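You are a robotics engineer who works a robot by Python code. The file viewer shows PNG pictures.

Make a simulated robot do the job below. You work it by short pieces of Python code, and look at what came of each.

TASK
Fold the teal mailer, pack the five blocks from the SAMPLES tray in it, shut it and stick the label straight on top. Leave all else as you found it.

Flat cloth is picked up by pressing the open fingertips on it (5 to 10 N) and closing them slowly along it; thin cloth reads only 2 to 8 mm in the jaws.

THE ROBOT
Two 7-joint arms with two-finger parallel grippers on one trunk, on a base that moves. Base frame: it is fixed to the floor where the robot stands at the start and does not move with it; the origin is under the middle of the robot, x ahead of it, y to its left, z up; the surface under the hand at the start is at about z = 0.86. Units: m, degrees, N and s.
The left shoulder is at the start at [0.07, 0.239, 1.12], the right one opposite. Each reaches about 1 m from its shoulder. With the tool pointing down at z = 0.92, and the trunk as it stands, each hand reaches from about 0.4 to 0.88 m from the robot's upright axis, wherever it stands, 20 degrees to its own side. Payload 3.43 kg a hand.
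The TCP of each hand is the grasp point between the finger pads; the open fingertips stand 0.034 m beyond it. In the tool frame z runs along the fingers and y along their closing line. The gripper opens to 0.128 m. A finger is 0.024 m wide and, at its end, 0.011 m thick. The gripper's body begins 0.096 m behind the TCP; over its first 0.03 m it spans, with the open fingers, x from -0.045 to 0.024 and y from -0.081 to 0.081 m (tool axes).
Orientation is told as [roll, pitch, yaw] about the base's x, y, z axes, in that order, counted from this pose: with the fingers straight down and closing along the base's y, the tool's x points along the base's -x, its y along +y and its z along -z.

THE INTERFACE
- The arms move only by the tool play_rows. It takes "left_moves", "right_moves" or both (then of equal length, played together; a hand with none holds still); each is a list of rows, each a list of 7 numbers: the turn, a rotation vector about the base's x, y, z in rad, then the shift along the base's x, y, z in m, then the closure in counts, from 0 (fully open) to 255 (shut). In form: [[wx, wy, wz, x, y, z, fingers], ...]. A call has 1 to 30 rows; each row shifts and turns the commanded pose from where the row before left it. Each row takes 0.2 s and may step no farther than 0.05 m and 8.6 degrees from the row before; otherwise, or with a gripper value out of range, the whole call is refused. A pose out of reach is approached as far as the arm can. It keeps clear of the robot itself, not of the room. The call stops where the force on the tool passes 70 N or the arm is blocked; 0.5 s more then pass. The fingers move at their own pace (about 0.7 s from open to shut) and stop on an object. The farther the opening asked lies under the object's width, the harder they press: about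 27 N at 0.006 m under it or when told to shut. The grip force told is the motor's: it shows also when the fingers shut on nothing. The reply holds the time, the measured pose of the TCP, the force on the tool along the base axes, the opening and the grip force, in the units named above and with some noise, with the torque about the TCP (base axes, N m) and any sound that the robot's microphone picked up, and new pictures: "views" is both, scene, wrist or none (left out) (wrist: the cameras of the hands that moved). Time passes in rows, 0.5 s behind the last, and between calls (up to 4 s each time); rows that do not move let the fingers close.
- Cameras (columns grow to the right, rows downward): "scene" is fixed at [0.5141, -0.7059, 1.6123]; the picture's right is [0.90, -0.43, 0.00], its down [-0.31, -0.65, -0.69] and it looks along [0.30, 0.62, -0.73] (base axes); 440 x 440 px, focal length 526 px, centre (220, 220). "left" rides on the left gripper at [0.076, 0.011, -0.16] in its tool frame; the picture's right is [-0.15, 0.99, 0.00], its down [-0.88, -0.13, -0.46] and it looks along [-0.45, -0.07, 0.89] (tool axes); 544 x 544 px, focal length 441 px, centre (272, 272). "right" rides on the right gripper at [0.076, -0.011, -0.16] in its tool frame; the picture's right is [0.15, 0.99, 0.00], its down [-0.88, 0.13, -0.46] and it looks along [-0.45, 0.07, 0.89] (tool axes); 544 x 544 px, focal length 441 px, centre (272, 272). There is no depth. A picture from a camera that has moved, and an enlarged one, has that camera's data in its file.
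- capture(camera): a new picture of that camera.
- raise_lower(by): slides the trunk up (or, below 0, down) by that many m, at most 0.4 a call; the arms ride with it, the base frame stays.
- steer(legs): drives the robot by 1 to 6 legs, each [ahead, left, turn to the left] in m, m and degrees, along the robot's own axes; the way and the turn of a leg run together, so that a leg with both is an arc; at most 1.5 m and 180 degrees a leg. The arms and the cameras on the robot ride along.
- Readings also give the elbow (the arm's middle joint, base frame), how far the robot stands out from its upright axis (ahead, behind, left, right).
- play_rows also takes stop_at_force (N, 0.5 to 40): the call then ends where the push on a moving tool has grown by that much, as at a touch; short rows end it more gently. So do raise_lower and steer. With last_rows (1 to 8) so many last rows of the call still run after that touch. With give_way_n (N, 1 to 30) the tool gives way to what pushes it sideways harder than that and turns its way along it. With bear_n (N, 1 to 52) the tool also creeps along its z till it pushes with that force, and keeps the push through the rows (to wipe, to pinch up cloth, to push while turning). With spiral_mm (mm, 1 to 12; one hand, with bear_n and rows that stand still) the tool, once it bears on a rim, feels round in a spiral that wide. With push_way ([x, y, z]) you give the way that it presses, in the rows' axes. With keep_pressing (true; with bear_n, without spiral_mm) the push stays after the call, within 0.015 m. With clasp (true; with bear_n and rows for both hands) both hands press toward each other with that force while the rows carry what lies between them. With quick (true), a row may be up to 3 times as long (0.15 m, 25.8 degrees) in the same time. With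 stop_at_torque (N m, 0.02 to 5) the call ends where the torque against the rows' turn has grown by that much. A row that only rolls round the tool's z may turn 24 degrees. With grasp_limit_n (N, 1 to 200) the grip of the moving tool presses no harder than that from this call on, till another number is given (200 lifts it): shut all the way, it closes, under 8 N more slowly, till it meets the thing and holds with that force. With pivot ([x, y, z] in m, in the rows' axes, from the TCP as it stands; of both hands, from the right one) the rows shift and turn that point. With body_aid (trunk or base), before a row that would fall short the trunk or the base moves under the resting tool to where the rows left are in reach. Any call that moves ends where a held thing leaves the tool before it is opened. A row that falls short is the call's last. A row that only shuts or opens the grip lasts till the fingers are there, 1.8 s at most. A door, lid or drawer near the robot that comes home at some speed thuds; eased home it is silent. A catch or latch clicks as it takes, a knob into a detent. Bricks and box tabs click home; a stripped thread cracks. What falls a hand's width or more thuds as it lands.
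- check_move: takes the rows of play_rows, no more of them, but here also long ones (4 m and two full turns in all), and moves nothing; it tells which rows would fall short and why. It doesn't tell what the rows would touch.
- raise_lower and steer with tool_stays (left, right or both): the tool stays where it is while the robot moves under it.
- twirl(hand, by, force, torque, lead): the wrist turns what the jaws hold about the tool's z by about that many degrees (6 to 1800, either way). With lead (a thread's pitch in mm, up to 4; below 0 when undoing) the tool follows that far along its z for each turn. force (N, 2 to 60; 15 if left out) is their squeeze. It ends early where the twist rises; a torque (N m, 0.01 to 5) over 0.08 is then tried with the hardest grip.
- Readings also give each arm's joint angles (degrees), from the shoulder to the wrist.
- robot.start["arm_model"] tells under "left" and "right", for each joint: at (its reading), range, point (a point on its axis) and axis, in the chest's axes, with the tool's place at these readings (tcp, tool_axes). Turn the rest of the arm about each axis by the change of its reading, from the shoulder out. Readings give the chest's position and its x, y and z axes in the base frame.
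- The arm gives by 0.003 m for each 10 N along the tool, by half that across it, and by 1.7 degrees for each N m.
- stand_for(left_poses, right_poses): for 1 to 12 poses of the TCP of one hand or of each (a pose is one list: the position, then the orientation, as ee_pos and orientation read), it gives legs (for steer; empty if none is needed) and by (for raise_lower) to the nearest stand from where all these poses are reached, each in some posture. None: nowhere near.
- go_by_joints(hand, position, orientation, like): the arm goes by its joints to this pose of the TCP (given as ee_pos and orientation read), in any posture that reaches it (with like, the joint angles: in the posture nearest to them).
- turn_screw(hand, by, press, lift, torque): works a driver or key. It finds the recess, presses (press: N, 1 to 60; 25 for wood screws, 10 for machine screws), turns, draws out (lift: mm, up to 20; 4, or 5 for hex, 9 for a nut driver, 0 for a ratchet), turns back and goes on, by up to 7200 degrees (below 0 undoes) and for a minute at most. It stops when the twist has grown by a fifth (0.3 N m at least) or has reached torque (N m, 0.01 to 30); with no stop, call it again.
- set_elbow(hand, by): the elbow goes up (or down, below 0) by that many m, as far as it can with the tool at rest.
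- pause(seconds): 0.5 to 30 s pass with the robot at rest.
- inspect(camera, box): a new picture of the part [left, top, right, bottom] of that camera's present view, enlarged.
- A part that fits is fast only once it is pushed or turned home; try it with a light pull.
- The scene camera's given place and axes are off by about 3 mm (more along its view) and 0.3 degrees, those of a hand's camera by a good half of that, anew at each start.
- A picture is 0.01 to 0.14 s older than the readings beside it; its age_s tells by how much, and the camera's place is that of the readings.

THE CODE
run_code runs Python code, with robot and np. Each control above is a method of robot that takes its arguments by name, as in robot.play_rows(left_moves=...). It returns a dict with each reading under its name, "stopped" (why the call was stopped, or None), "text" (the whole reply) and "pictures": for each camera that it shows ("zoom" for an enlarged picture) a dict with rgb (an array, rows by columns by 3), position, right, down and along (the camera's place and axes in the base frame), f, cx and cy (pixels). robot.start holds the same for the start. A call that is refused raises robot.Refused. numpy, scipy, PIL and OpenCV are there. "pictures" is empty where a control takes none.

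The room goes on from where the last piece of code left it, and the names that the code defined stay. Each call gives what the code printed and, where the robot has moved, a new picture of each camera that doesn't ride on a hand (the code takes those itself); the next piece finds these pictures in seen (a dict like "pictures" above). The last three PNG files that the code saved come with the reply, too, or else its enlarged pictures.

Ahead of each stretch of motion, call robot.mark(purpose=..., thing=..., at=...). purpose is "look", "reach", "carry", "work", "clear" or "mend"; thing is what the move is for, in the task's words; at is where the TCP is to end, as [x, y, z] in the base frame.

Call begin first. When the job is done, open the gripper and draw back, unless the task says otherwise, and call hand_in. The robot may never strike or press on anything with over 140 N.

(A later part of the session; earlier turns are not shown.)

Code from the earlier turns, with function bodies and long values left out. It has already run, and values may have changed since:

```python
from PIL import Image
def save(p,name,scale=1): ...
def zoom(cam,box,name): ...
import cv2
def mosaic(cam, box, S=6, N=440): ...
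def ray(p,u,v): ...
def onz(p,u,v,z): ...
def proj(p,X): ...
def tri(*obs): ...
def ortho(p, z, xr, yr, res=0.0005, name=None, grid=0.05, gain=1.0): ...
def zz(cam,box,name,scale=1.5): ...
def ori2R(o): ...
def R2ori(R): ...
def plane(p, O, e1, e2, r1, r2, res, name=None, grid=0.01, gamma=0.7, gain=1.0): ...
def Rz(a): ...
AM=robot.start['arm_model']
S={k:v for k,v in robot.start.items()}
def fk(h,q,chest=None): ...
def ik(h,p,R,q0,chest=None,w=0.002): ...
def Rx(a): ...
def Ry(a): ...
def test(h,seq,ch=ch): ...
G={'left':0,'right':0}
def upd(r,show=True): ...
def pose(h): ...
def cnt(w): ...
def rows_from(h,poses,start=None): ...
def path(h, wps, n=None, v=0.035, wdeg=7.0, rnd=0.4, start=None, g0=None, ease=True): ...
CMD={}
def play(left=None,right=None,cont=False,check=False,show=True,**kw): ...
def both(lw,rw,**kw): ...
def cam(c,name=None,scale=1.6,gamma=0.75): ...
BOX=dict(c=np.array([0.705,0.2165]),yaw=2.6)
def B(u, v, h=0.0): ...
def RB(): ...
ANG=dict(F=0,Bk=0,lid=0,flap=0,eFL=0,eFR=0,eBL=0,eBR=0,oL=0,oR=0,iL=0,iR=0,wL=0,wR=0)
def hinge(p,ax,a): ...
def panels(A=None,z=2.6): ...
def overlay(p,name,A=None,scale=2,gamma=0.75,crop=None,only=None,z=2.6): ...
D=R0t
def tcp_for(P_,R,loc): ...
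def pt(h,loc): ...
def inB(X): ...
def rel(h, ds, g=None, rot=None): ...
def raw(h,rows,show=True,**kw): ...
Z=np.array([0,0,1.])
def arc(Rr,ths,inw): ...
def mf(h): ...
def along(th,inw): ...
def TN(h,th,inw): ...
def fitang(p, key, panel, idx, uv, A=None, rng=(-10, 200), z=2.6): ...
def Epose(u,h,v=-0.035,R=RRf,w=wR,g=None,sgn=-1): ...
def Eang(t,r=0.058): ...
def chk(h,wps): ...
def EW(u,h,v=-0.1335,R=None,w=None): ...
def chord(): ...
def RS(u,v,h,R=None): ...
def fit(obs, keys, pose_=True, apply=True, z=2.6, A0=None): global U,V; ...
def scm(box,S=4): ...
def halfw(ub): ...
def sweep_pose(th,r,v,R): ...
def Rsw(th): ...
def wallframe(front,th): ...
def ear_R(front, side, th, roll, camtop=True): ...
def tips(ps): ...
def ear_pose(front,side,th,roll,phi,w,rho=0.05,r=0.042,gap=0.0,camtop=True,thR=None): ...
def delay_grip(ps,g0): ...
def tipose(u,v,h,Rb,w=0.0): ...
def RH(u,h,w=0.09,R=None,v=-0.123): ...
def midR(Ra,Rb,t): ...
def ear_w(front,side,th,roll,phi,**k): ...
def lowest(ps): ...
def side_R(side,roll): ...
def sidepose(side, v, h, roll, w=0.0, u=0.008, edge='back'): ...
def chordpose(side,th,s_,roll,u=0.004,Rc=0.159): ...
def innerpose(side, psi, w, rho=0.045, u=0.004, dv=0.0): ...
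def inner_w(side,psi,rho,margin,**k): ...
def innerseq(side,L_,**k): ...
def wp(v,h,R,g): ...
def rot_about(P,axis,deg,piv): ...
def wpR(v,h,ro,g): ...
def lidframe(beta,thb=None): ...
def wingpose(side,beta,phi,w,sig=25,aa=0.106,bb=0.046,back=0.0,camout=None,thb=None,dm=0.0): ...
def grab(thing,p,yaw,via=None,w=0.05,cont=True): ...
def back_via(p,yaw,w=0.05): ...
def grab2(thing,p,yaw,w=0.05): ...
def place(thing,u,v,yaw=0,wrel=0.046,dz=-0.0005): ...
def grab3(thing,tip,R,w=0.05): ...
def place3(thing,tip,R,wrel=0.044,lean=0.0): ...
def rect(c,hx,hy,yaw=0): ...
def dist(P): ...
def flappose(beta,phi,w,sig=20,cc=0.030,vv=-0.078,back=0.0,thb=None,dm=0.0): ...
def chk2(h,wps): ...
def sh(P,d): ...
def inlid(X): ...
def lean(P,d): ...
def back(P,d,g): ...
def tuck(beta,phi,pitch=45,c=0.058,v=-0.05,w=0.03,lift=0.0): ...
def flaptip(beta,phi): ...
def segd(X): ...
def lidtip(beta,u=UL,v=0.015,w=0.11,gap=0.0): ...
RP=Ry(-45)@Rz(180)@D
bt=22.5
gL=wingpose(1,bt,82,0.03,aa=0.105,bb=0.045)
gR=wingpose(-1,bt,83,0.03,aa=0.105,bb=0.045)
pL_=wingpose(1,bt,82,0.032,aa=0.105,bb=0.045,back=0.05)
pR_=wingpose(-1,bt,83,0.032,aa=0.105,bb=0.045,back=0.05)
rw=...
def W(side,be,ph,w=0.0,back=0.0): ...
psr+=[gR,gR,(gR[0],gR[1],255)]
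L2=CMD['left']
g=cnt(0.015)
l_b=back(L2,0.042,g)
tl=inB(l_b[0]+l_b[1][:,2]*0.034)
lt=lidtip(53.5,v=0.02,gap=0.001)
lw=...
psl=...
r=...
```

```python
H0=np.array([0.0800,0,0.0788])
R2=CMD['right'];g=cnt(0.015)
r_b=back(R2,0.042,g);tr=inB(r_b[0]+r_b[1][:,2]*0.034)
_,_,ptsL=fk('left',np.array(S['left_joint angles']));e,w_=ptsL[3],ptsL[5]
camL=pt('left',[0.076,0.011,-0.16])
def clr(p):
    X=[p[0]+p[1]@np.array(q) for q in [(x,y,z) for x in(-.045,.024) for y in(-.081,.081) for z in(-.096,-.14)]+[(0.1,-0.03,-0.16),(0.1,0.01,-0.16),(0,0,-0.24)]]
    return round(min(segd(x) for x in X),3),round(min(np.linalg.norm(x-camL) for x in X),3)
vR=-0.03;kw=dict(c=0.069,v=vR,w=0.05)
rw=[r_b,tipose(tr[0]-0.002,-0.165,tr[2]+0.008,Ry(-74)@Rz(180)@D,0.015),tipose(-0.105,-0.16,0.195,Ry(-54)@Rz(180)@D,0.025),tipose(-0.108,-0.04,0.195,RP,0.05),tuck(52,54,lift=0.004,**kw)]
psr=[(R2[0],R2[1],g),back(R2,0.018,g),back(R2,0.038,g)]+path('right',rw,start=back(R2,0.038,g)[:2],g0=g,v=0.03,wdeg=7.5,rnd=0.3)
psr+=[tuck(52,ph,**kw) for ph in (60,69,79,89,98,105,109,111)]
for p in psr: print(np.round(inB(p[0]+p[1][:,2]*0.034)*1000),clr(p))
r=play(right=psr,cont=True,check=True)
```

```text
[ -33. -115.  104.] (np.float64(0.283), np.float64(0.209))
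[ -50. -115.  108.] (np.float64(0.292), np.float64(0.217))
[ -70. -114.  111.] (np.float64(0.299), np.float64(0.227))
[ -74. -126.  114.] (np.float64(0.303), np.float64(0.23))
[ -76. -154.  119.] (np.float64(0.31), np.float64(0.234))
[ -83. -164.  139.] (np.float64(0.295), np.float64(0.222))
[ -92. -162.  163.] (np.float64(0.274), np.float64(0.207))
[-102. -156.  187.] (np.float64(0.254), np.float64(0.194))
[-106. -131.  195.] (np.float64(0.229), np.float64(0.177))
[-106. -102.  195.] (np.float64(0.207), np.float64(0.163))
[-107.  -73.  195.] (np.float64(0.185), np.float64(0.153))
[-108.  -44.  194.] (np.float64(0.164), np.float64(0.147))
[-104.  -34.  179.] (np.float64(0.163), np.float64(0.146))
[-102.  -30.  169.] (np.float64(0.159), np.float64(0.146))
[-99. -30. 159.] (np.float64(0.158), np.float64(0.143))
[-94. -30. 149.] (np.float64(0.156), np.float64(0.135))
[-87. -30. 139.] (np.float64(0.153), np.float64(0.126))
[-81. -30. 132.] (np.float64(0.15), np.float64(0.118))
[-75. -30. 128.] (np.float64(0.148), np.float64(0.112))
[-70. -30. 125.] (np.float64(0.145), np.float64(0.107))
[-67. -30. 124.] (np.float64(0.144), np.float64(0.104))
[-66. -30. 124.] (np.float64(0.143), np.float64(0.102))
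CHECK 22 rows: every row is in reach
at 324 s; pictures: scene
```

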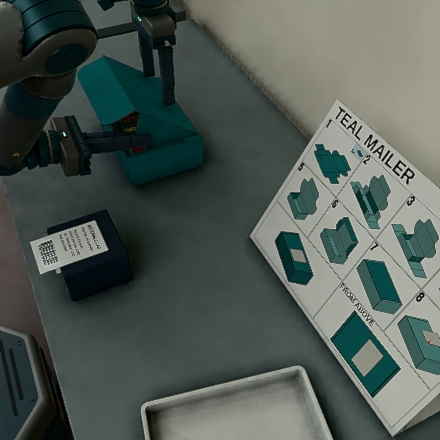

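```python
vR=-0.008;kw=dict(c=0.069,v=vR,w=0.05)
rw=[r_b,tipose(tr[0]-0.002,-0.165,tr[2]+0.008,Ry(-74)@Rz(180)@D,0.015),tipose(-0.105,-0.16,0.195,Ry(-54)@Rz(180)@D,0.025),tipose(-0.108,-0.02,0.195,RP,0.05),tuck(52,54,lift=0.004,**kw)]
psr=[(R2[0],R2[1],g),back(R2,0.018,g),back(R2,0.038,g)]+path('right',rw,start=back(R2,0.038,g)[:2],g0=g,v=0.03,wdeg=7.5,rnd=0.3)
psr+=[tuck(52,ph,**kw) for ph in (60,69,79,89,98,105,109,111)]
r=play(right=psr,cont=True,check=True)
if 'every row' in r['text']:
    robot.mark(purpose='work',thing='teal mailer: fold the tuck flap under',at=psr[-1][0].round(3).tolist())
    r=play(right=psr,cont=True)
    print(inB(pt('right',[0,0,0.034])))
    ANG.update(lid=51.5,flap=110)
    pr=cam('right');overlay(pr,'r.png',scale=1.6,only=['base','F','Bk','oR','oL','lid','flap','wR','wL'],z=1.3)
    sm=scm([60,20,240,200],S=5);overlay(sm,'s.png',scale=1,only=['base','F','Bk','oR','lid','wL','flap','wR'],z=1.3)
```

```text
CHECK 23 rows: every row is in reach
t 329.3 stopped: None | right joints allow a turn about the tool's z of: [90.0, -120.0]
  L [0.8184, 0.2483, 1.0128] [0.2, -0.2, -0.4] F [2.0, 0.2, 0.7] M [0.01, -0.04, -0.05] w 0.1098 g 0.0 elb [0.58, 0.49, 1.22] q [89, 16, -84, 68, 86, -95, 52]
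  R [0.6842, 0.2215, 1.0099] [0.4, 44.2, 179.0] F [-2.9, -1.1, 2.8] M [0.05, -0.08, 0.09] w 0.0496 g 0.1 elb [0.57, -0.05, 1.37] q [111, 1, -120, 117, -125, 77, 127]
[-0.07036631 -0.00751954  0.12602563]
at 329 s; pictures: scene, r.png, s.png
```

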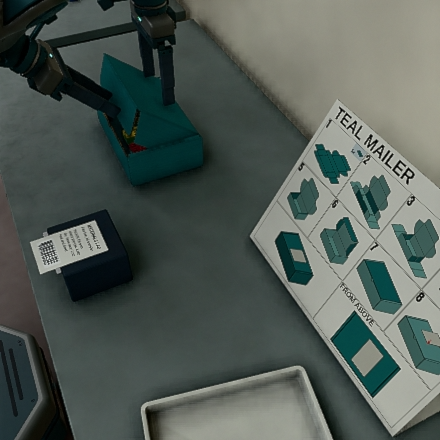

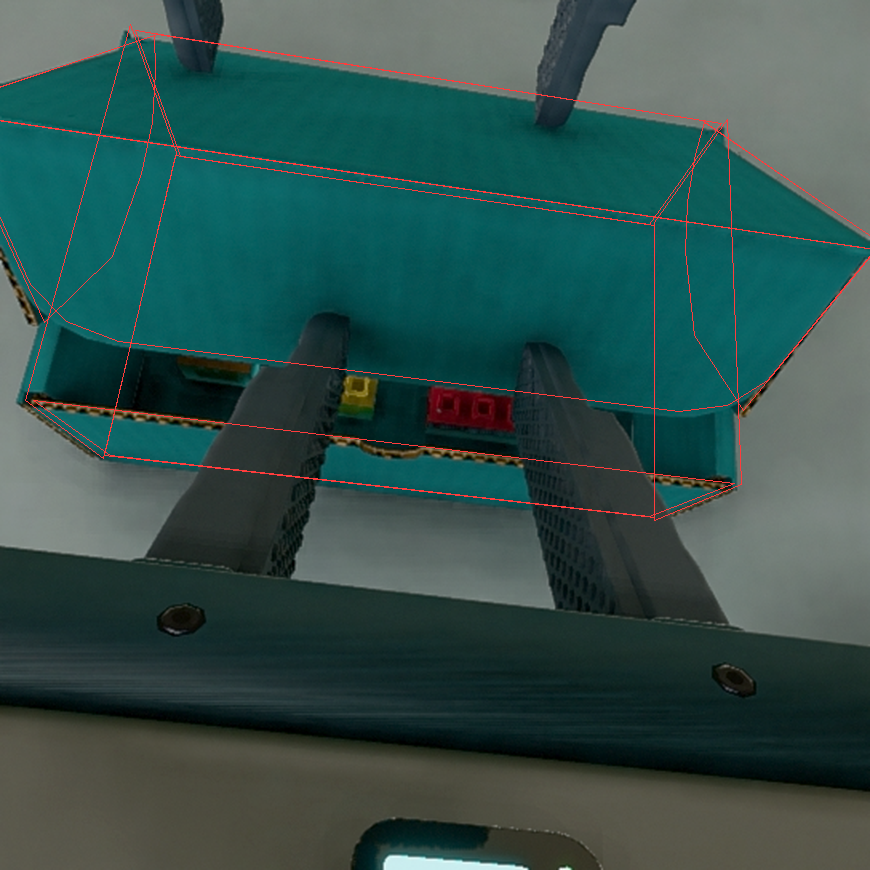

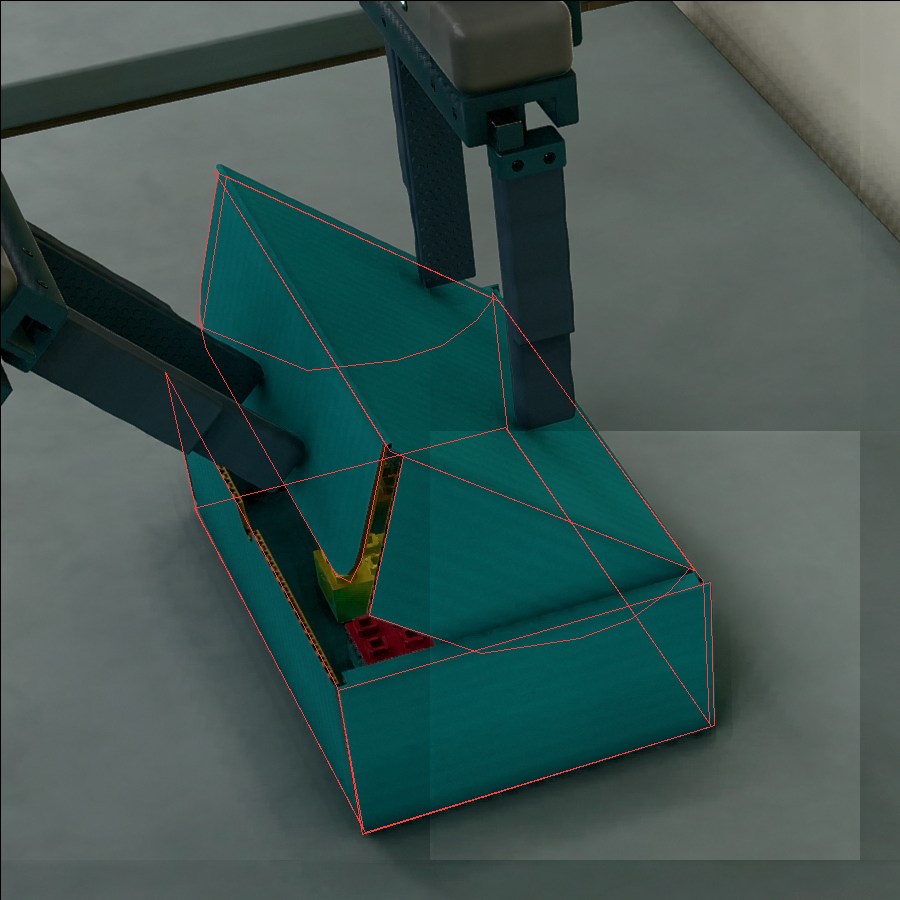

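```python
def lidarc(beta,a=0.0645,v=0.02,w=0.11,dz=0.0):
    b=np.radians(beta);C=H0+a*np.array([-np.sin(b),0,np.cos(b)])+0.0013*np.array([np.cos(b),0,np.sin(b)])
    return tipose(C[0]+0.012,v,C[2]+dz,D,w)
print(inB(lidarc(53)[0]),inB(CMD['left'][0]))
sq=[(53.5,111.5),(56.5,111.5),(60,111.5),(63,111),(65.5,110.5),(67,110)]
psr=[tuck(b,p,**kw) for b,p in sq];psl=[lidarc(b+1.5) for b,p in sq]
r=play(left=psl,right=psr,cont=True,check=True)
if 'every row' in r['text']:
    robot.mark(purpose='work',thing='teal mailer: tuck the flap behind the front wall',at=psr[-1][0].round(3).tolist())
    r=play(left=psl,right=psr,cont=True)
    ANG.update(lid=66,flap=108)
    pr=cam('right');overlay(pr,'r.png',scale=1.6,only=['F','flap'],z=1.3)
    sm=scm([60,40,240,200],S=5);overlay(sm,'s.png',scale=1,only=['F','flap'],z=1.3)
```

```text
[0.04127037 0.02       0.1526553 ] [0.041      0.02       0.15339922]
CHECK 6 rows: every row is in reach
t 331.0 stopped: None | left joints allow a turn about the tool's z of: [220.0, -120.0] / right joints allow a turn about the tool's z of: [90.0, -110.0]
  L [0.8115, 0.2491, 0.998] [0.1, 0.0, -0.2] F [2.7, -0.9, 4.0] M [0.01, -0.04, 0.01] w 0.1098 g 0.0 elb [0.58, 0.5, 1.22] q [87, 16, -84, 70, 86, -94, 53]
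  R [0.6755, 0.2217, 0.9699] [0.4, 44.1, 179.3] F [-3.2, 1.1, 0.8] M [0.04, 0.05, 0.13] w 0.05 g 0.5 elb [0.58, -0.04, 1.34] q [107, 0, -123, 117, -129, 78, 130]
at 331 s; pictures: scene, r.png, s.png
```

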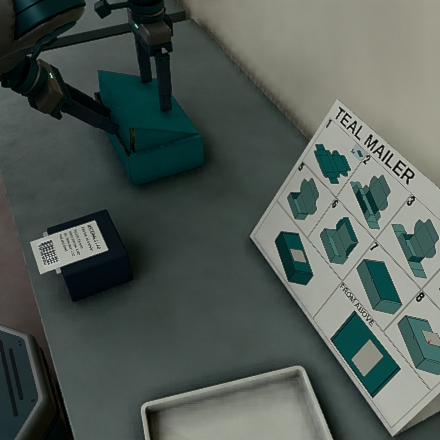

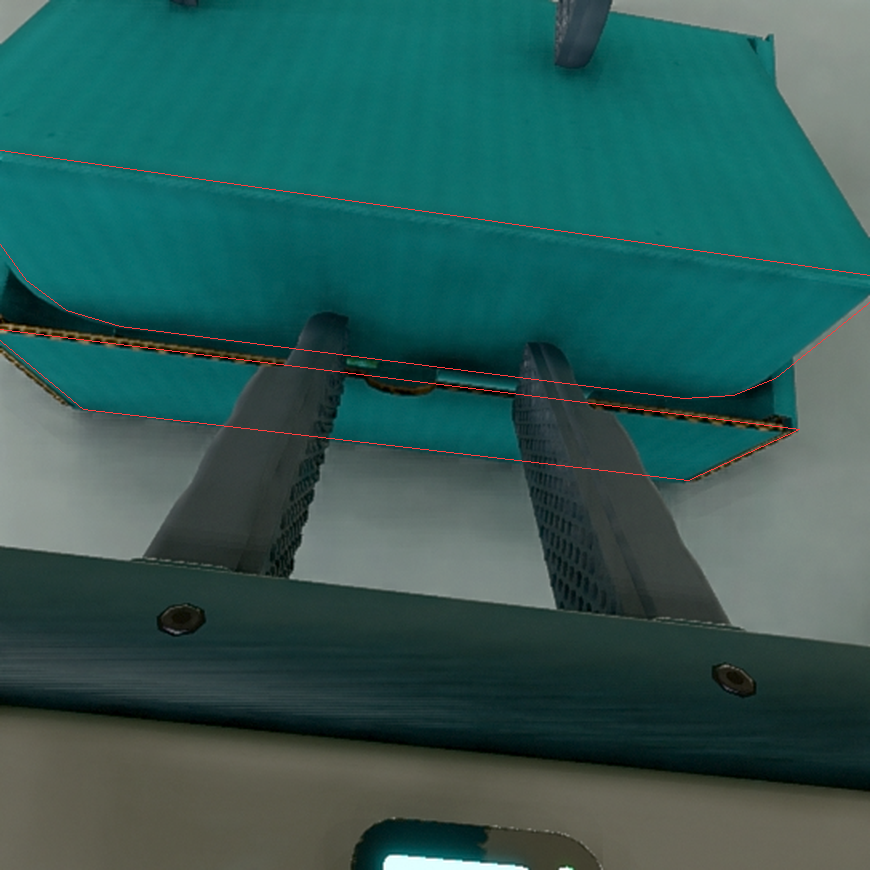

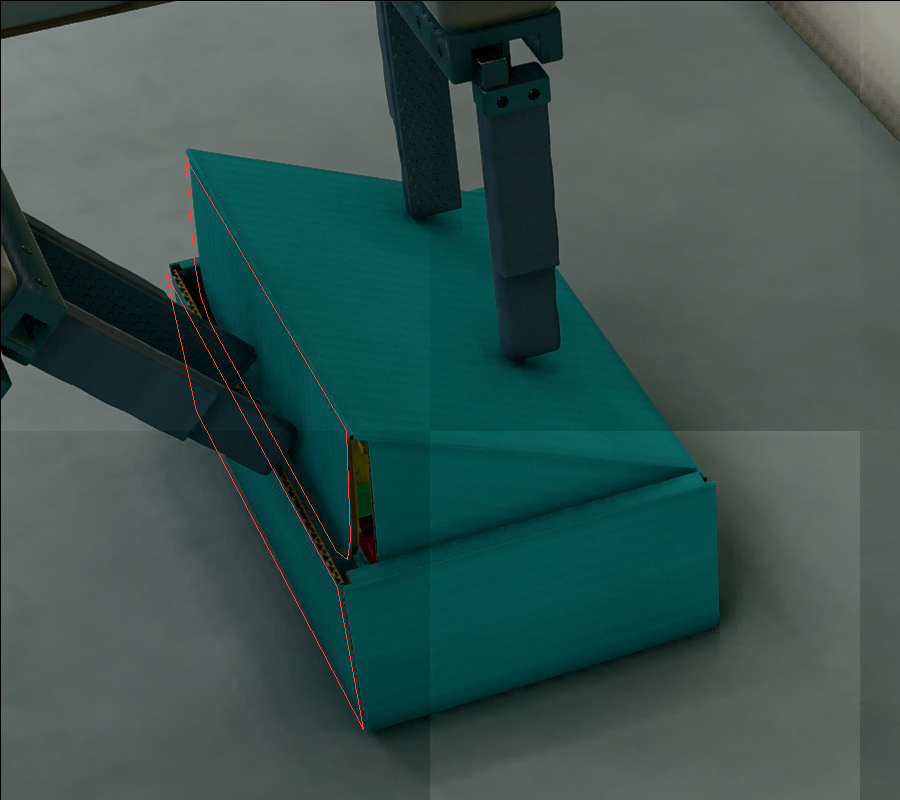

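```python
Rp=CMD['right']
psl=[lidarc(b) for b in (71,75,80,85,89)]+[lidarc(90,dz=-0.002),lidarc(90,dz=-0.0035),lidarc(90,dz=-0.0035)]
psr=[(Rp[0]+np.array(d),Rp[1],G['right']) for d in [(-0.003,0,0),(-0.010,0,0.002),(-0.022,0,0.008),(-0.036,0,0.018),(-0.046,0,0.026),(-0.05,0,0.03)]]
r=play(left=psl,right=psr,cont=True,check=True)
if 'every row' in r['text']:
    robot.mark(purpose='work',thing='teal mailer: press the lid shut',at=psl[-1][0].round(3).tolist())
    r=play(left=psl,right=psr,cont=True)
    print(inB(pt('left',[0.012,0,0.034])),mf('left'))
    ANG.update(lid=90,flap=89)
    pr=cam('right','r.png')
    sm=scm([60,40,240,200],S=5);overlay(sm,'s.png',scale=1,only=['F','lid','oR'],z=1.3)
```

```text
CHECK 8 rows: every row is in reach
t 332.8 stopped: None | left joints allow a turn about the tool's z of: [220.0, -120.0] / right joints allow a turn about the tool's z of: [70.0, -110.0]
  L [0.8058, 0.249, 0.9739] [0.0, -0.1, -0.3] F [0.2, 1.3, 8.7] M [-0.06, -0.06, 0.0] w 0.1097 g 0.1 elb [0.58, 0.5, 1.2] q [86, 17, -85, 72, 84, -92, 54]
  R [0.6271, 0.2222, 1.0004] [0.5, 44.2, 179.0] F [0.1, -0.8, -0.8] M [-0.01, 0.01, 0.04] w 0.0499 g 0.1 elb [0.57, -0.03, 1.37] q [111, -2, -119, 124, -125, 83, 135]
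[0.01544903 0.0211437  0.08037911] [0.13, -0.74, -0.29]
at 333 s; pictures: scene, r.png, s.png
```

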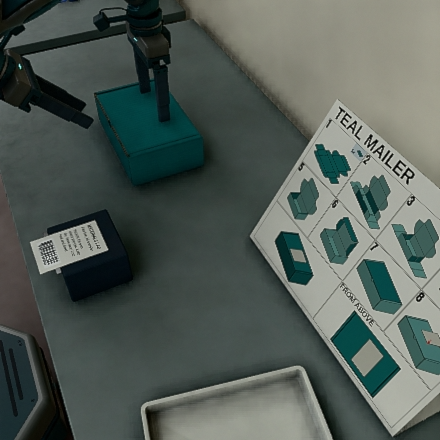

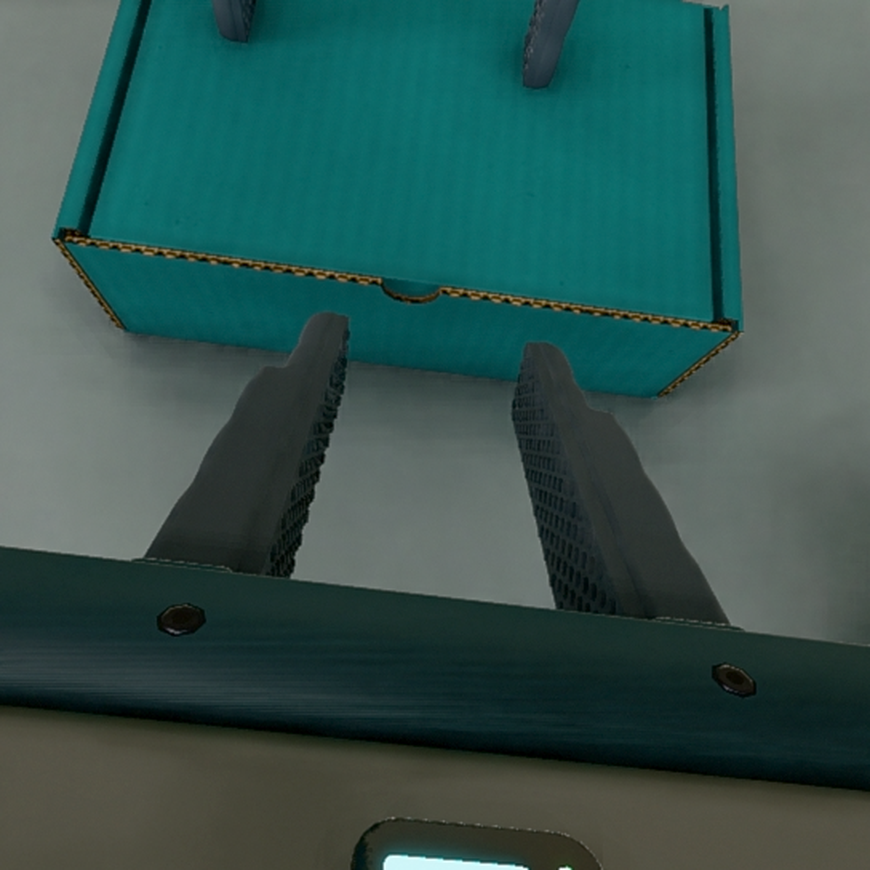

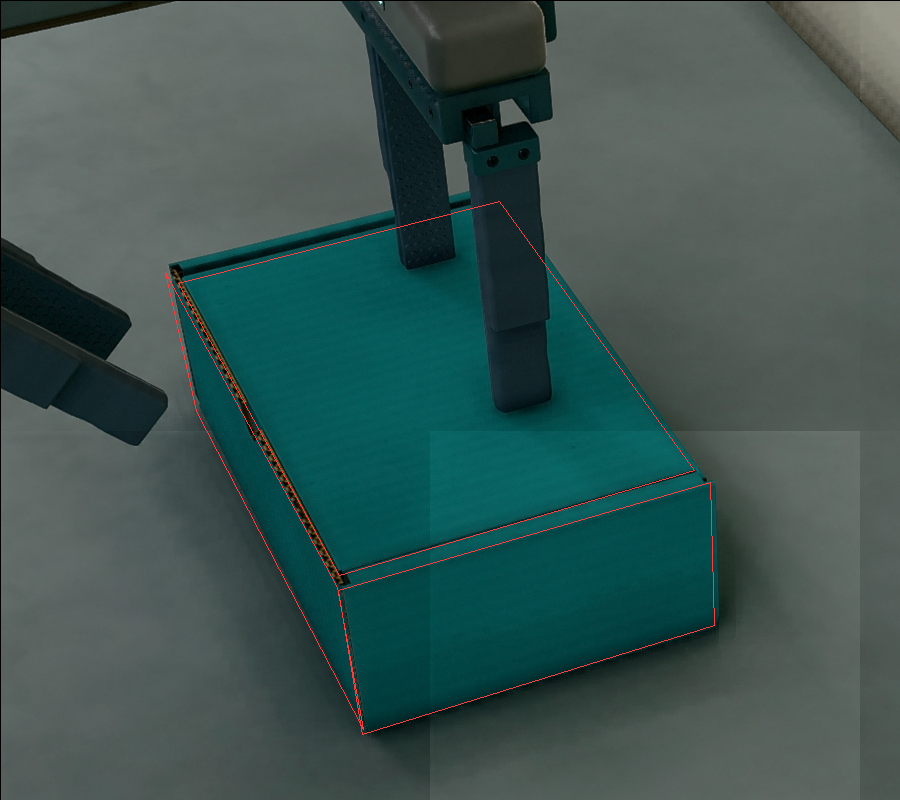

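```python
m1=scm([20,195,150,310],S=6);Image.fromarray((255*(m1['rgb']/255.)**0.75).astype(np.uint8)).resize((1170,1035),Image.LANCZOS).save('m1.png')
m2=scm([320,270,440,410],S=6);Image.fromarray((255*(m2['rgb']/255.)**0.9).astype(np.uint8)).resize((960,1120),Image.LANCZOS).save('m2.png')
ortho(m1,0.9328,(0.45,0.64),(-0.15,0.01),res=0.0002,name='o1.png',grid=0.01,gain=1.2)
```

```text
at 333 s; pictures: m1.png, m2.png, o1.png
```

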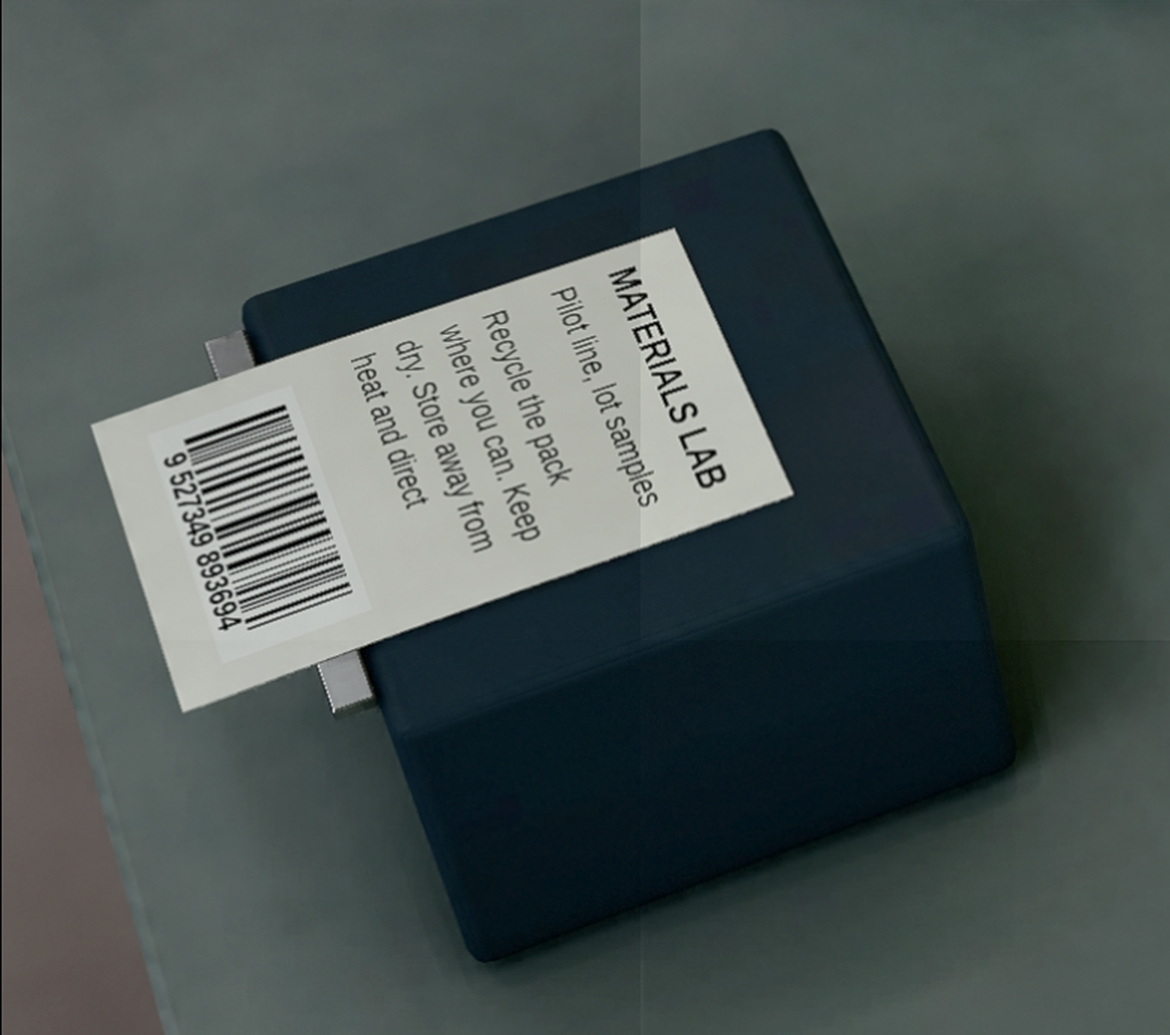

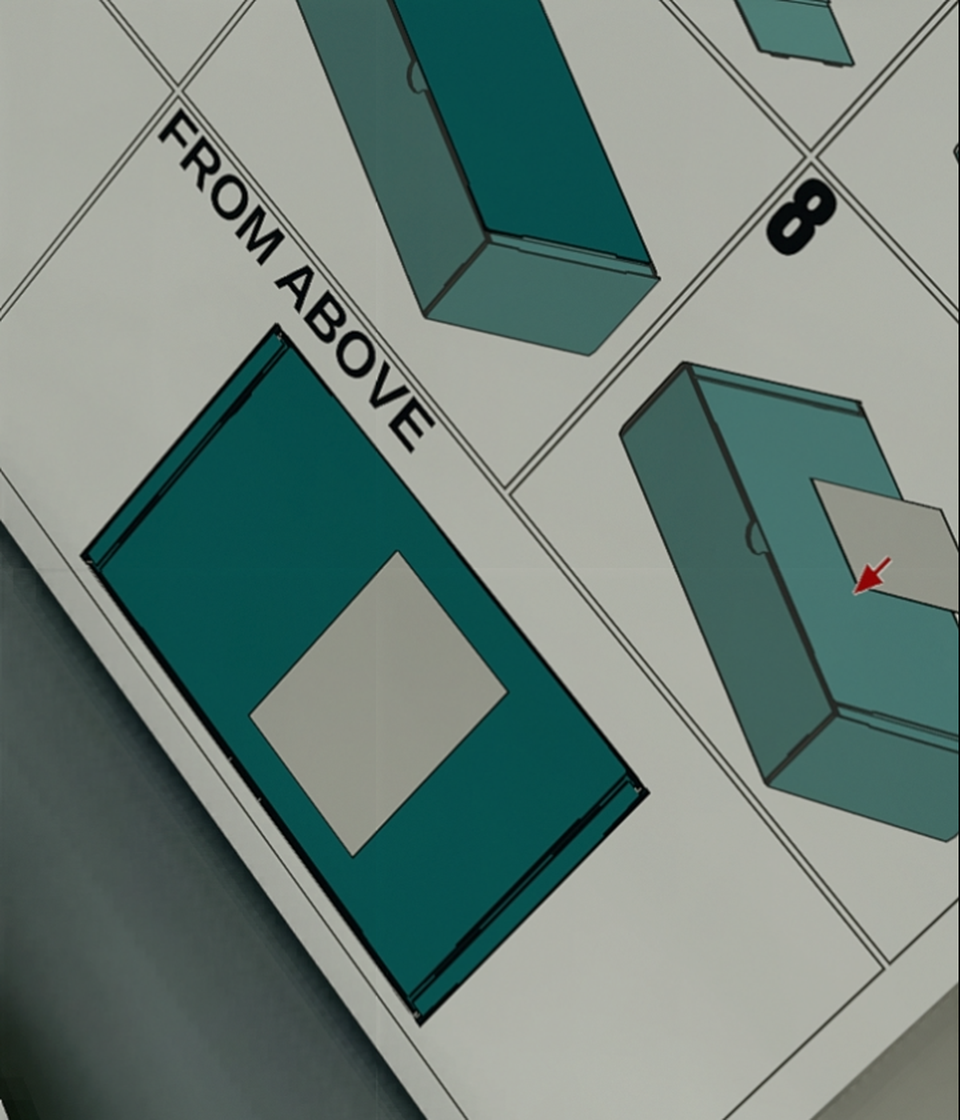

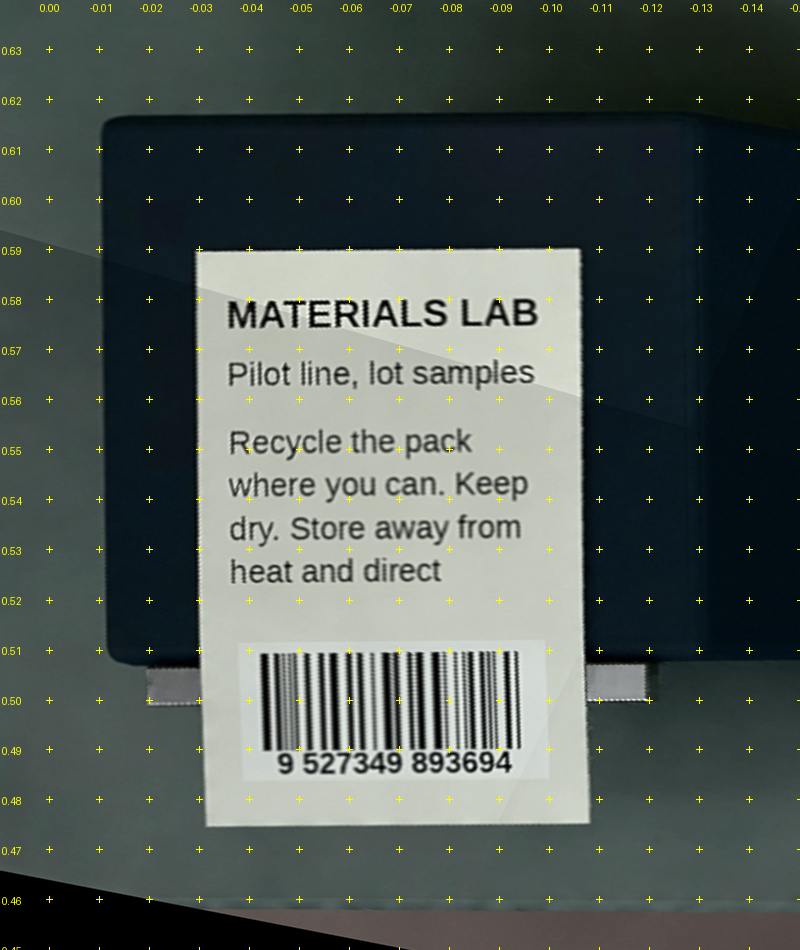

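```python
Hm=cv2.getPerspectiveTransform(np.float32([(277,324),(649,793),(420,1023),(81,555)]),np.float32([(81,127.3),(81,-127.3),(-81,-127.3),(-81,127.3)]))
Q=cv2.perspectiveTransform(np.float32([[(397,550),(508,692),(353,858),(249,715)]]),Hm)[0];print(Q.round(1),Q.mean(0))
def Rlev(gam,s_,tilt=0):
    z=np.array([np.cos(np.radians(gam)),np.sin(np.radians(gam)),0]);y=np.array([0,0,s_*1.0]);return Ry(tilt)@np.stack([np.cross(y,z),y,z],1)
rng=np.random.default_rng(0)
lo,hi=np.array(AM['right']['range']).T
for dz,dx in((0,0),(0.1,0),(0.0,-0.14)):
  c_=np.array(S['chest position'])+[dx,0,dz]
  for gam in (0,25):
    for s_ in(1,-1):
        R=Rlev(gam,s_);p=tcp_for(np.array([0.493,-0.0695,0.9325]),R,[0,0,0.034])-R[:,2]*0.035
        sol=[]
        for k in range(14):
            q,e_,er,pts=ik('right',p,R,lo+(hi-lo)*rng.random(7),c_,w=1e-4)
            if e_<0.002 and er<0.5: sol.append((np.minimum(q-lo,hi-q).min().round(0),q.round(0).astype(int).tolist(),pts[3].round(2).tolist()))
        sol.sort(reverse=True)
        print(dz,dx,gam,s_,len(sol),[s for s in sol if s[1][5]>0][:1],[s for s in sol if s[1][5]<0][:1])
```

```text
[[ 57.4  18.3]
 [ 57.4 -57.9]
 [-58.1 -58.8]
 [-57.7  17.8]] [ -0.2730198 -20.1369   ]
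0 0 0 1 0 [] []
0 0 0 -1 0 [] []
0 0 25 1 11 [(np.float64(3.0), [19, 78, -101, 141, 87, 66, 30], [0.2, -0.48, 1.11])] [(np.float64(3.0), [146, 108, 142, 141, -95, -48, -149], [0.1, -0.47, 1.09])]
0 0 25 -1 14 [(np.float64(3.0), [56, 71, -144, 141, 88, 79, -151], [0.28, -0.47, 1.12])] [(np.float64(3.0), [49, 74, -135, 141, -92, -76, 29], [0.26, -0.48, 1.12])]
0.1 0 0 1 13 [(np.float64(15.0), [0, 52, -86, 129, 93, 87, 13], [0.17, -0.39, 1.04])] [(np.float64(6.0), [11, 52, -100, 129, -85, -95, -166], [0.22, -0.39, 1.04])]
0.1 0 0 -1 9 [(np.float64(15.0), [-47, 14, -12, 129, 63, 21, -150], [-0.12, -0.17, 1.02])] [(np.float64(15.0), [11, 52, -100, 129, -85, -95, 14], [0.21, -0.39, 1.04])]
0.1 0 25 1 12 [(np.float64(19.0), [33, 66, -122, 125, 86, 78, 36], [0.26, -0.45, 1.15])] [(np.float64(14.0), [-37, -9, 32, 125, 102, -56, -1], [-0.07, -0.02, 0.97])]
0.1 0 25 -1 11 [(np.float64(19.0), [12, 69, -95, 125, 82, 67, -143], [0.2, -0.46, 1.15])] [(np.float64(20.0), [19, 68, -104, 124, -97, -70, 37], [0.22, -0.46, 1.15])]
0.0 -0.14 0 1 8 [(np.float64(5.0), [39, 54, -102, 139, 120, 94, 8], [0.19, -0.4, 1.01])] [(np.float64(5.0), [-25, 13, -10, 139, -33, -28, 128], [-0.12, -0.16, 0.84])]
0.0 -0.14 0 -1 7 [(np.float64(5.0), [-24, 18, -14, 139, 140, 31, 137], [-0.11, -0.2, 0.84])] [(np.float64(5.0), [36, 54, -99, 139, -61, -92, 7], [0.18, -0.4, 1.0])]
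0.0 -0.14 25 1 12 [(np.float64(12.0), [15, 72, -69, 132, 106, 45, 30], [0.08, -0.47, 1.08])] [(np.float64(12.0), [61, 70, -123, 132, -74, -63, -144], [0.16, -0.47, 1.13])]
0.0 -0.14 25 -1 12 [(np.float64(12.0), [23, 73, -78, 132, 106, 48, -149], [0.09, -0.47, 1.09])] [(np.float64(12.0), [7, 71, -59, 132, -74, -42, 29], [0.06, -0.47, 1.07])]
at 333 s; pictures: none, as the robot has not moved
```

```python
lo,hi=np.array(AM['left']['range']).T
for gam in (-20,-30,-45):
    for s_ in(1,-1):
        R=Rlev(gam,s_);tip=np.array([0.488,-0.0695,0.9325]);p=tcp_for(tip,R,[0,0,0.034])
        Rp_=Rlev(gam,s_,7);pp=tcp_for(B(-0.045,-0.02,0.094),Rp_,[0,0,0.034])
        R0=pose('left')[1]
        wps=[(np.array([0.79,0.27,1.03]),R0),(np.array([0.62,0.25,1.05]),midR(R0,R,0.45)),(np.array([0.50,0.10,1.0]),midR(R0,R,0.85)),(p-R[:,2]*0.04,R),(p,R),(p+np.array([-0.01,0,0.05]),R),(np.array([0.6,0.15,1.0]),R),(pp,Rp_)]
        print(gam,s_,'camera toward',R[:,0].round(2),end=' ');chk2('left',wps)
        q=np.array(S['left_joint angles']);out=[]
        for P_,R_ in wps:
            for _ in range(2): q,e_,er,pts=ik('left',P_,R_,q,None)
            out.append((q.round(0).astype(int).tolist(),pts[3].round(2).tolist()))
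        print('   ',out[3],out[-1])
```

```text
-20 1 camera toward [0.34 0.94 0.  ] left 8 left hand would fall short: row 2, 3, 4, 5, 6, 7, 8 (row 2: the arm would meet the other arm; short by 0.076 m and 26.0 degrees; another posture of the arm reaches the last pose; with body_aid the robot looks for a place from which the rows are in reach)
    ([41, -12, -119, 114, -53, -115, -9], [0.42, 0.29, 0.91]) ([65, 35, -106, 125, -31, -76, 12], [0.49, 0.63, 1.07])
-20 -1 camera toward [-0.34 -0.94  0.  ] left 8 left hand would fall short: row 3, 4, 5, 6, 7, 8 (row 3: the arm would meet the other arm; short by 0.17 m and 37.0 degrees; another posture of the arm reaches the last pose; with body_aid the robot looks for a place from which the rows are in reach)
    ([20, -5, -101, 114, -68, -91, 157], [0.3, 0.34, 0.83]) ([41, 36, -77, 125, -30, -64, 171], [0.41, 0.63, 0.96])
-30 1 camera toward [0.5  0.87 0.  ] left 8 left hand would fall short: row 2, 3, 4, 5, 6, 7, 8 (row 2: the arm would meet the other arm; short by 0.078 m and 28.0 degrees; another posture of the arm reaches the last pose; with body_aid the robot looks for a place from which the rows are in reach)
    ([43, -5, -119, 121, -52, -105, -8], [0.44, 0.34, 0.91]) ([68, 40, -109, 124, -36, -61, 19], [0.48, 0.66, 1.1])
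-30 -1 camera toward [-0.5  -0.87  0.  ] left 8 left hand would fall short: row 3, 4, 5, 6, 7, 8 (row 3: the arm would meet the other arm; short by 0.16 m and 34.0 degrees; another posture of the arm reaches the last pose; with body_aid the robot looks for a place from which the rows are in reach)
    ([18, 3, -97, 121, -64, -77, 155], [0.29, 0.4, 0.82]) ([40, 41, -74, 124, -27, -47, 172], [0.39, 0.66, 0.98])
-45 1 camera toward [0.71 0.71 0.  ] left 8 left hand would fall short: row 2, 3, 4, 5, 6, 7, 8 (row 2: the arm would meet the other arm; short by 0.081 m and 31.0 degrees; another posture of the arm reaches the last pose; with body_aid the robot looks for a place from which the rows are in reach)
    ([68, -10, -137, 127, -40, -108, 18], [0.54, 0.31, 1.05]) ([95, 31, -147, 118, -55, -62, 59], [0.54, 0.61, 1.24])
-45 -1 camera toward [-0.71 -0.71  0.  ] left 8 left hand would fall short: row 3, 4, 5, 6, 7 (row 3: the arm would meet the other arm; short by 0.145 m and 29.0 degrees; another posture of the arm reaches the last pose; with body_aid the robot looks for a place from which the rows are in reach)
    ([-5, 7, -66, 127, -40, -34, 123], [0.14, 0.43, 0.8]) ([29, 41, -53, 118, 6, -19, 137], [0.34, 0.67, 0.95])
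at 333 s; pictures: scene
```

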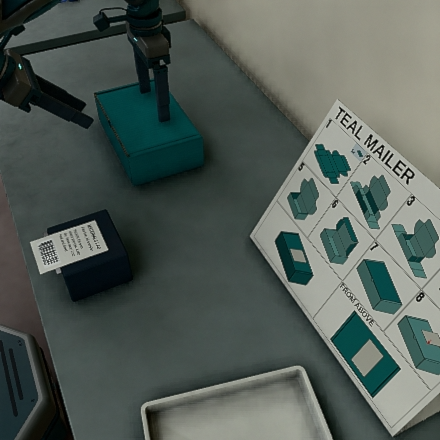

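```python
GAM=-48
RLv=Rlev(GAM,1);tipL=np.array([0.4855,-0.074,0.9322]);pk=tcp_for(tipL,RLv,[0,0,0.034])
pL,R0=pose('left')
lw=[(pL+np.array([0,0.004,0.04]),R0,cnt(0.10)),(np.array([0.77,0.39,1.05]),midR(R0,RLv,0.35),cnt(0.05)),(np.array([0.68,0.27,1.03]),midR(R0,RLv,0.72),cnt(0.03)),(np.array([0.60,0.13,0.995]),midR(R0,RLv,0.95),cnt(0.024)),(np.array([0.455,0.05,0.95]),RLv,cnt(0.024)),(pk-RLv[:,2]*0.05,RLv,cnt(0.024))]
RV=RB()@Rz(180)@D
hov=tipose(0.035,-0.02,0.19,Rz(180)@D,0.11)
rw=[(np.array([0.66,0.12,1.07]),Ry(-30)@Rz(180)@D,cnt(0.06)),(np.array([0.76,0.13,1.09]),Ry(-10)@Rz(180)@D,cnt(0.09)),hov]
CMD['left']=(pL-Z*0.003,CMD['left'][1])
psl=path('left',lw,start=CMD['left'],v=0.04,wdeg=7.5)
psr=path('right',rw,start=CMD['right'],n=14)
for i,a_ in enumerate(psl): 
    b_=psr[min(i,len(psr)-1)];print(a_[0].round(3),'wrist',(a_[0]-a_[1][:,2]*0.242).round(2),round(np.linalg.norm(a_[0]-a_[1][:,2]*0.242-[0.166,0.408,1.23]),3),b_[0].round(3))
ext=[(pk,RLv,0),(pk+np.array([0,0,0.04]),RLv,0)]
r=play(left=psl+[(pk-RLv[:,2]*0.025,RLv,0)]+ext,right=psr,cont=True,check=True)
test('left',[(i,p[0],p[1]) for i,p in enumerate(psl) if i%3==2 or i==len(psl)-1]+[('pick',pk,RLv)],None)
```

```text
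[0.806 0.251 0.992] wrist [0.81 0.25 1.23] 0.659 [0.632 0.21  1.007]
[0.803 0.265 1.017] wrist [0.79 0.26 1.26] 0.641 [0.638 0.19  1.021]
[0.798 0.284 1.022] wrist [0.76 0.27 1.26] 0.613 [0.644 0.171 1.034]
[0.793 0.302 1.027] wrist [0.74 0.29 1.26] 0.584 [0.65  0.152 1.048]
[0.788 0.321 1.032] wrist [0.71 0.31 1.26] 0.554 [0.661 0.134 1.061]
[0.783 0.34  1.037] wrist [0.68 0.32 1.26] 0.526 [0.68  0.125 1.072]
[0.777 0.354 1.041] wrist [0.66 0.34 1.25] 0.498 [0.703 0.124 1.079]
[0.77  0.363 1.043] wrist [0.63 0.35 1.24] 0.47 [0.727 0.127 1.083]
[0.762 0.365 1.045] wrist [0.61 0.36 1.23] 0.444 [0.75  0.134 1.087]
[0.753 0.362 1.045] wrist [0.58 0.37 1.22] 0.419 [0.77  0.147 1.088]
[0.742 0.352 1.044] wrist [0.56 0.37 1.2 ] 0.396 [0.785 0.167 1.087]
[0.731 0.338 1.041] wrist [0.54 0.36 1.18] 0.376 [0.799 0.187 1.085]
[0.719 0.322 1.039] wrist [0.52 0.36 1.16] 0.359 [0.808 0.201 1.084]
[0.707 0.306 1.036] wrist [0.5  0.36 1.15] 0.346 [0.813 0.208 1.084]
[0.695 0.29  1.033] wrist [0.48 0.36 1.13] 0.337 [0.813 0.208 1.084]
[0.682 0.271 1.029] wrist [0.47 0.35 1.11] 0.331 [0.813 0.208 1.084]
[0.668 0.248 1.024] wrist [0.46 0.35 1.09] 0.329 [0.813 0.208 1.084]
[0.652 0.221 1.018] wrist [0.44 0.34 1.06] 0.332 [0.813 0.208 1.084]
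[0.635 0.192 1.01 ] wrist [0.44 0.32 1.04] 0.338 [0.813 0.208 1.084]
[0.616 0.162 1.003] wrist [0.43 0.31 1.02] 0.346 [0.813 0.208 1.084]
[0.592 0.134 0.993] wrist [0.41 0.29 1.01] 0.351 [0.813 0.208 1.084]
[0.562 0.111 0.983] wrist [0.39 0.28 0.99] 0.351 [0.813 0.208 1.084]
[0.53  0.092 0.973] wrist [0.36 0.26 0.98] 0.349 [0.813 0.208 1.084]
[0.498 0.074 0.963] wrist [0.33 0.25 0.97] 0.35 [0.813 0.208 1.084]
[0.466 0.054 0.953] wrist [0.3  0.23 0.95] 0.354 [0.813 0.208 1.084]
[0.444 0.025 0.943] wrist [0.28 0.2  0.94] 0.371 [0.813 0.208 1.084]
[0.434 0.    0.936] wrist [0.27 0.18 0.94] 0.387 [0.813 0.208 1.084]
[ 0.429 -0.012  0.932] wrist [0.27 0.17 0.93] 0.396 [0.813 0.208 1.084]
CHECK 31 rows: every row is in reach
left 2 [ 89.  24. -85.  84.  80. -92.  51.] err 0.000 0.0 elbow [0.57 0.55 1.23]
left 5 [ 90.  35. -88. 103.  67. -87.  45.] err 0.000 0.0 elbow [0.53 0.62 1.24]
left 8 [ 90.  44. -91. 119.  51. -81.  39.] err 0.000 0.0 elbow [0.5  0.68 1.23]
left 11 [ 86.  46. -95. 131.  29. -78.  36.] err 0.000 0.0 elbow [0.48 0.69 1.21]
left 14 [  80.   46. -101.  138.    4.  -75.   31.] err 0.000 0.0 elbow [0.48 0.69 1.17]
left 17 [  74.   41. -107.  139.  -20.  -72.   24.] err 0.000 0.0 elbow [0.49 0.66 1.13]
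left 20 [  69.   31. -114.  136.  -39.  -70.   16.] err 0.000 0.0 elbow [0.51 0.6  1.08]
left 23 [  59.   21. -119.  136.  -48.  -78.    5.] err 0.000 0.0 elbow [0.51 0.53 1.01]
left 26 [  51.    8. -121.  130.  -51.  -84.   -2.] err 0.000 0.0 elbow [0.49 0.44 0.95]
left 27 [  50.    7. -120.  128.  -51.  -84.   -2.] err 0.000 0.0 elbow [0.48 0.43 0.94]
left pick [  52.    4. -117.  122.  -46.  -80.    0.] err 0.000 0.0 elbow [0.49 0.41 0.96]
at 333 s; pictures: scene
```

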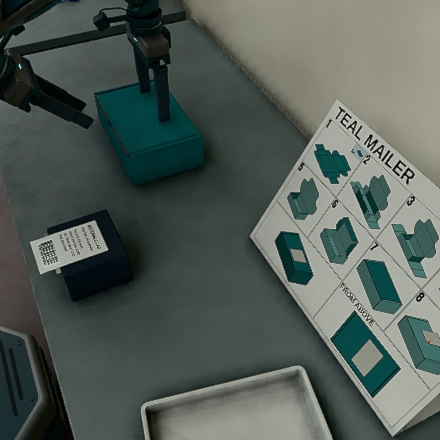

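```python
robot.mark(purpose='clear',thing='teal mailer: shut lid',at=(pL+np.array([0,0.003,0.04])).round(3).tolist())
r=play(left=[(pL+np.array([0,0,0.008]),R0,G['left']),(pL+np.array([0,0.001,0.025]),R0,G['left']),(pL+np.array([0,0.003,0.04]),R0,G['left'])],cont=True)
pr=cam('right','r.png')
sm=scm([60,40,240,200],S=5);overlay(sm,'s.png',scale=1,only=['base'],z=1.3)
```

```text
t 334.0 stopped: None | left joints allow a turn about the tool's z of: [220.0, -120.0]
  L [0.8039, 0.2525, 1.0138] [0.1, 0.0, -0.3] F [0.0, 0.7, 0.5] M [-0.01, -0.02, 0.01] w 0.1098 g 0.0 elb [0.58, 0.51, 1.23] q [89, 18, -84, 73, 87, -95, 55]
  R [0.6272, 0.2223, 1.0006] [0.5, 44.2, 179.1] F [-0.8, -0.7, 1.4] M [-0.03, 0.01, -0.02] w 0.0499 g 0.2 elb [0.57, -0.03, 1.37] q [110, -2, -119, 124, -125, 83, 135]
at 334 s; pictures: scene, r.png, s.png
```

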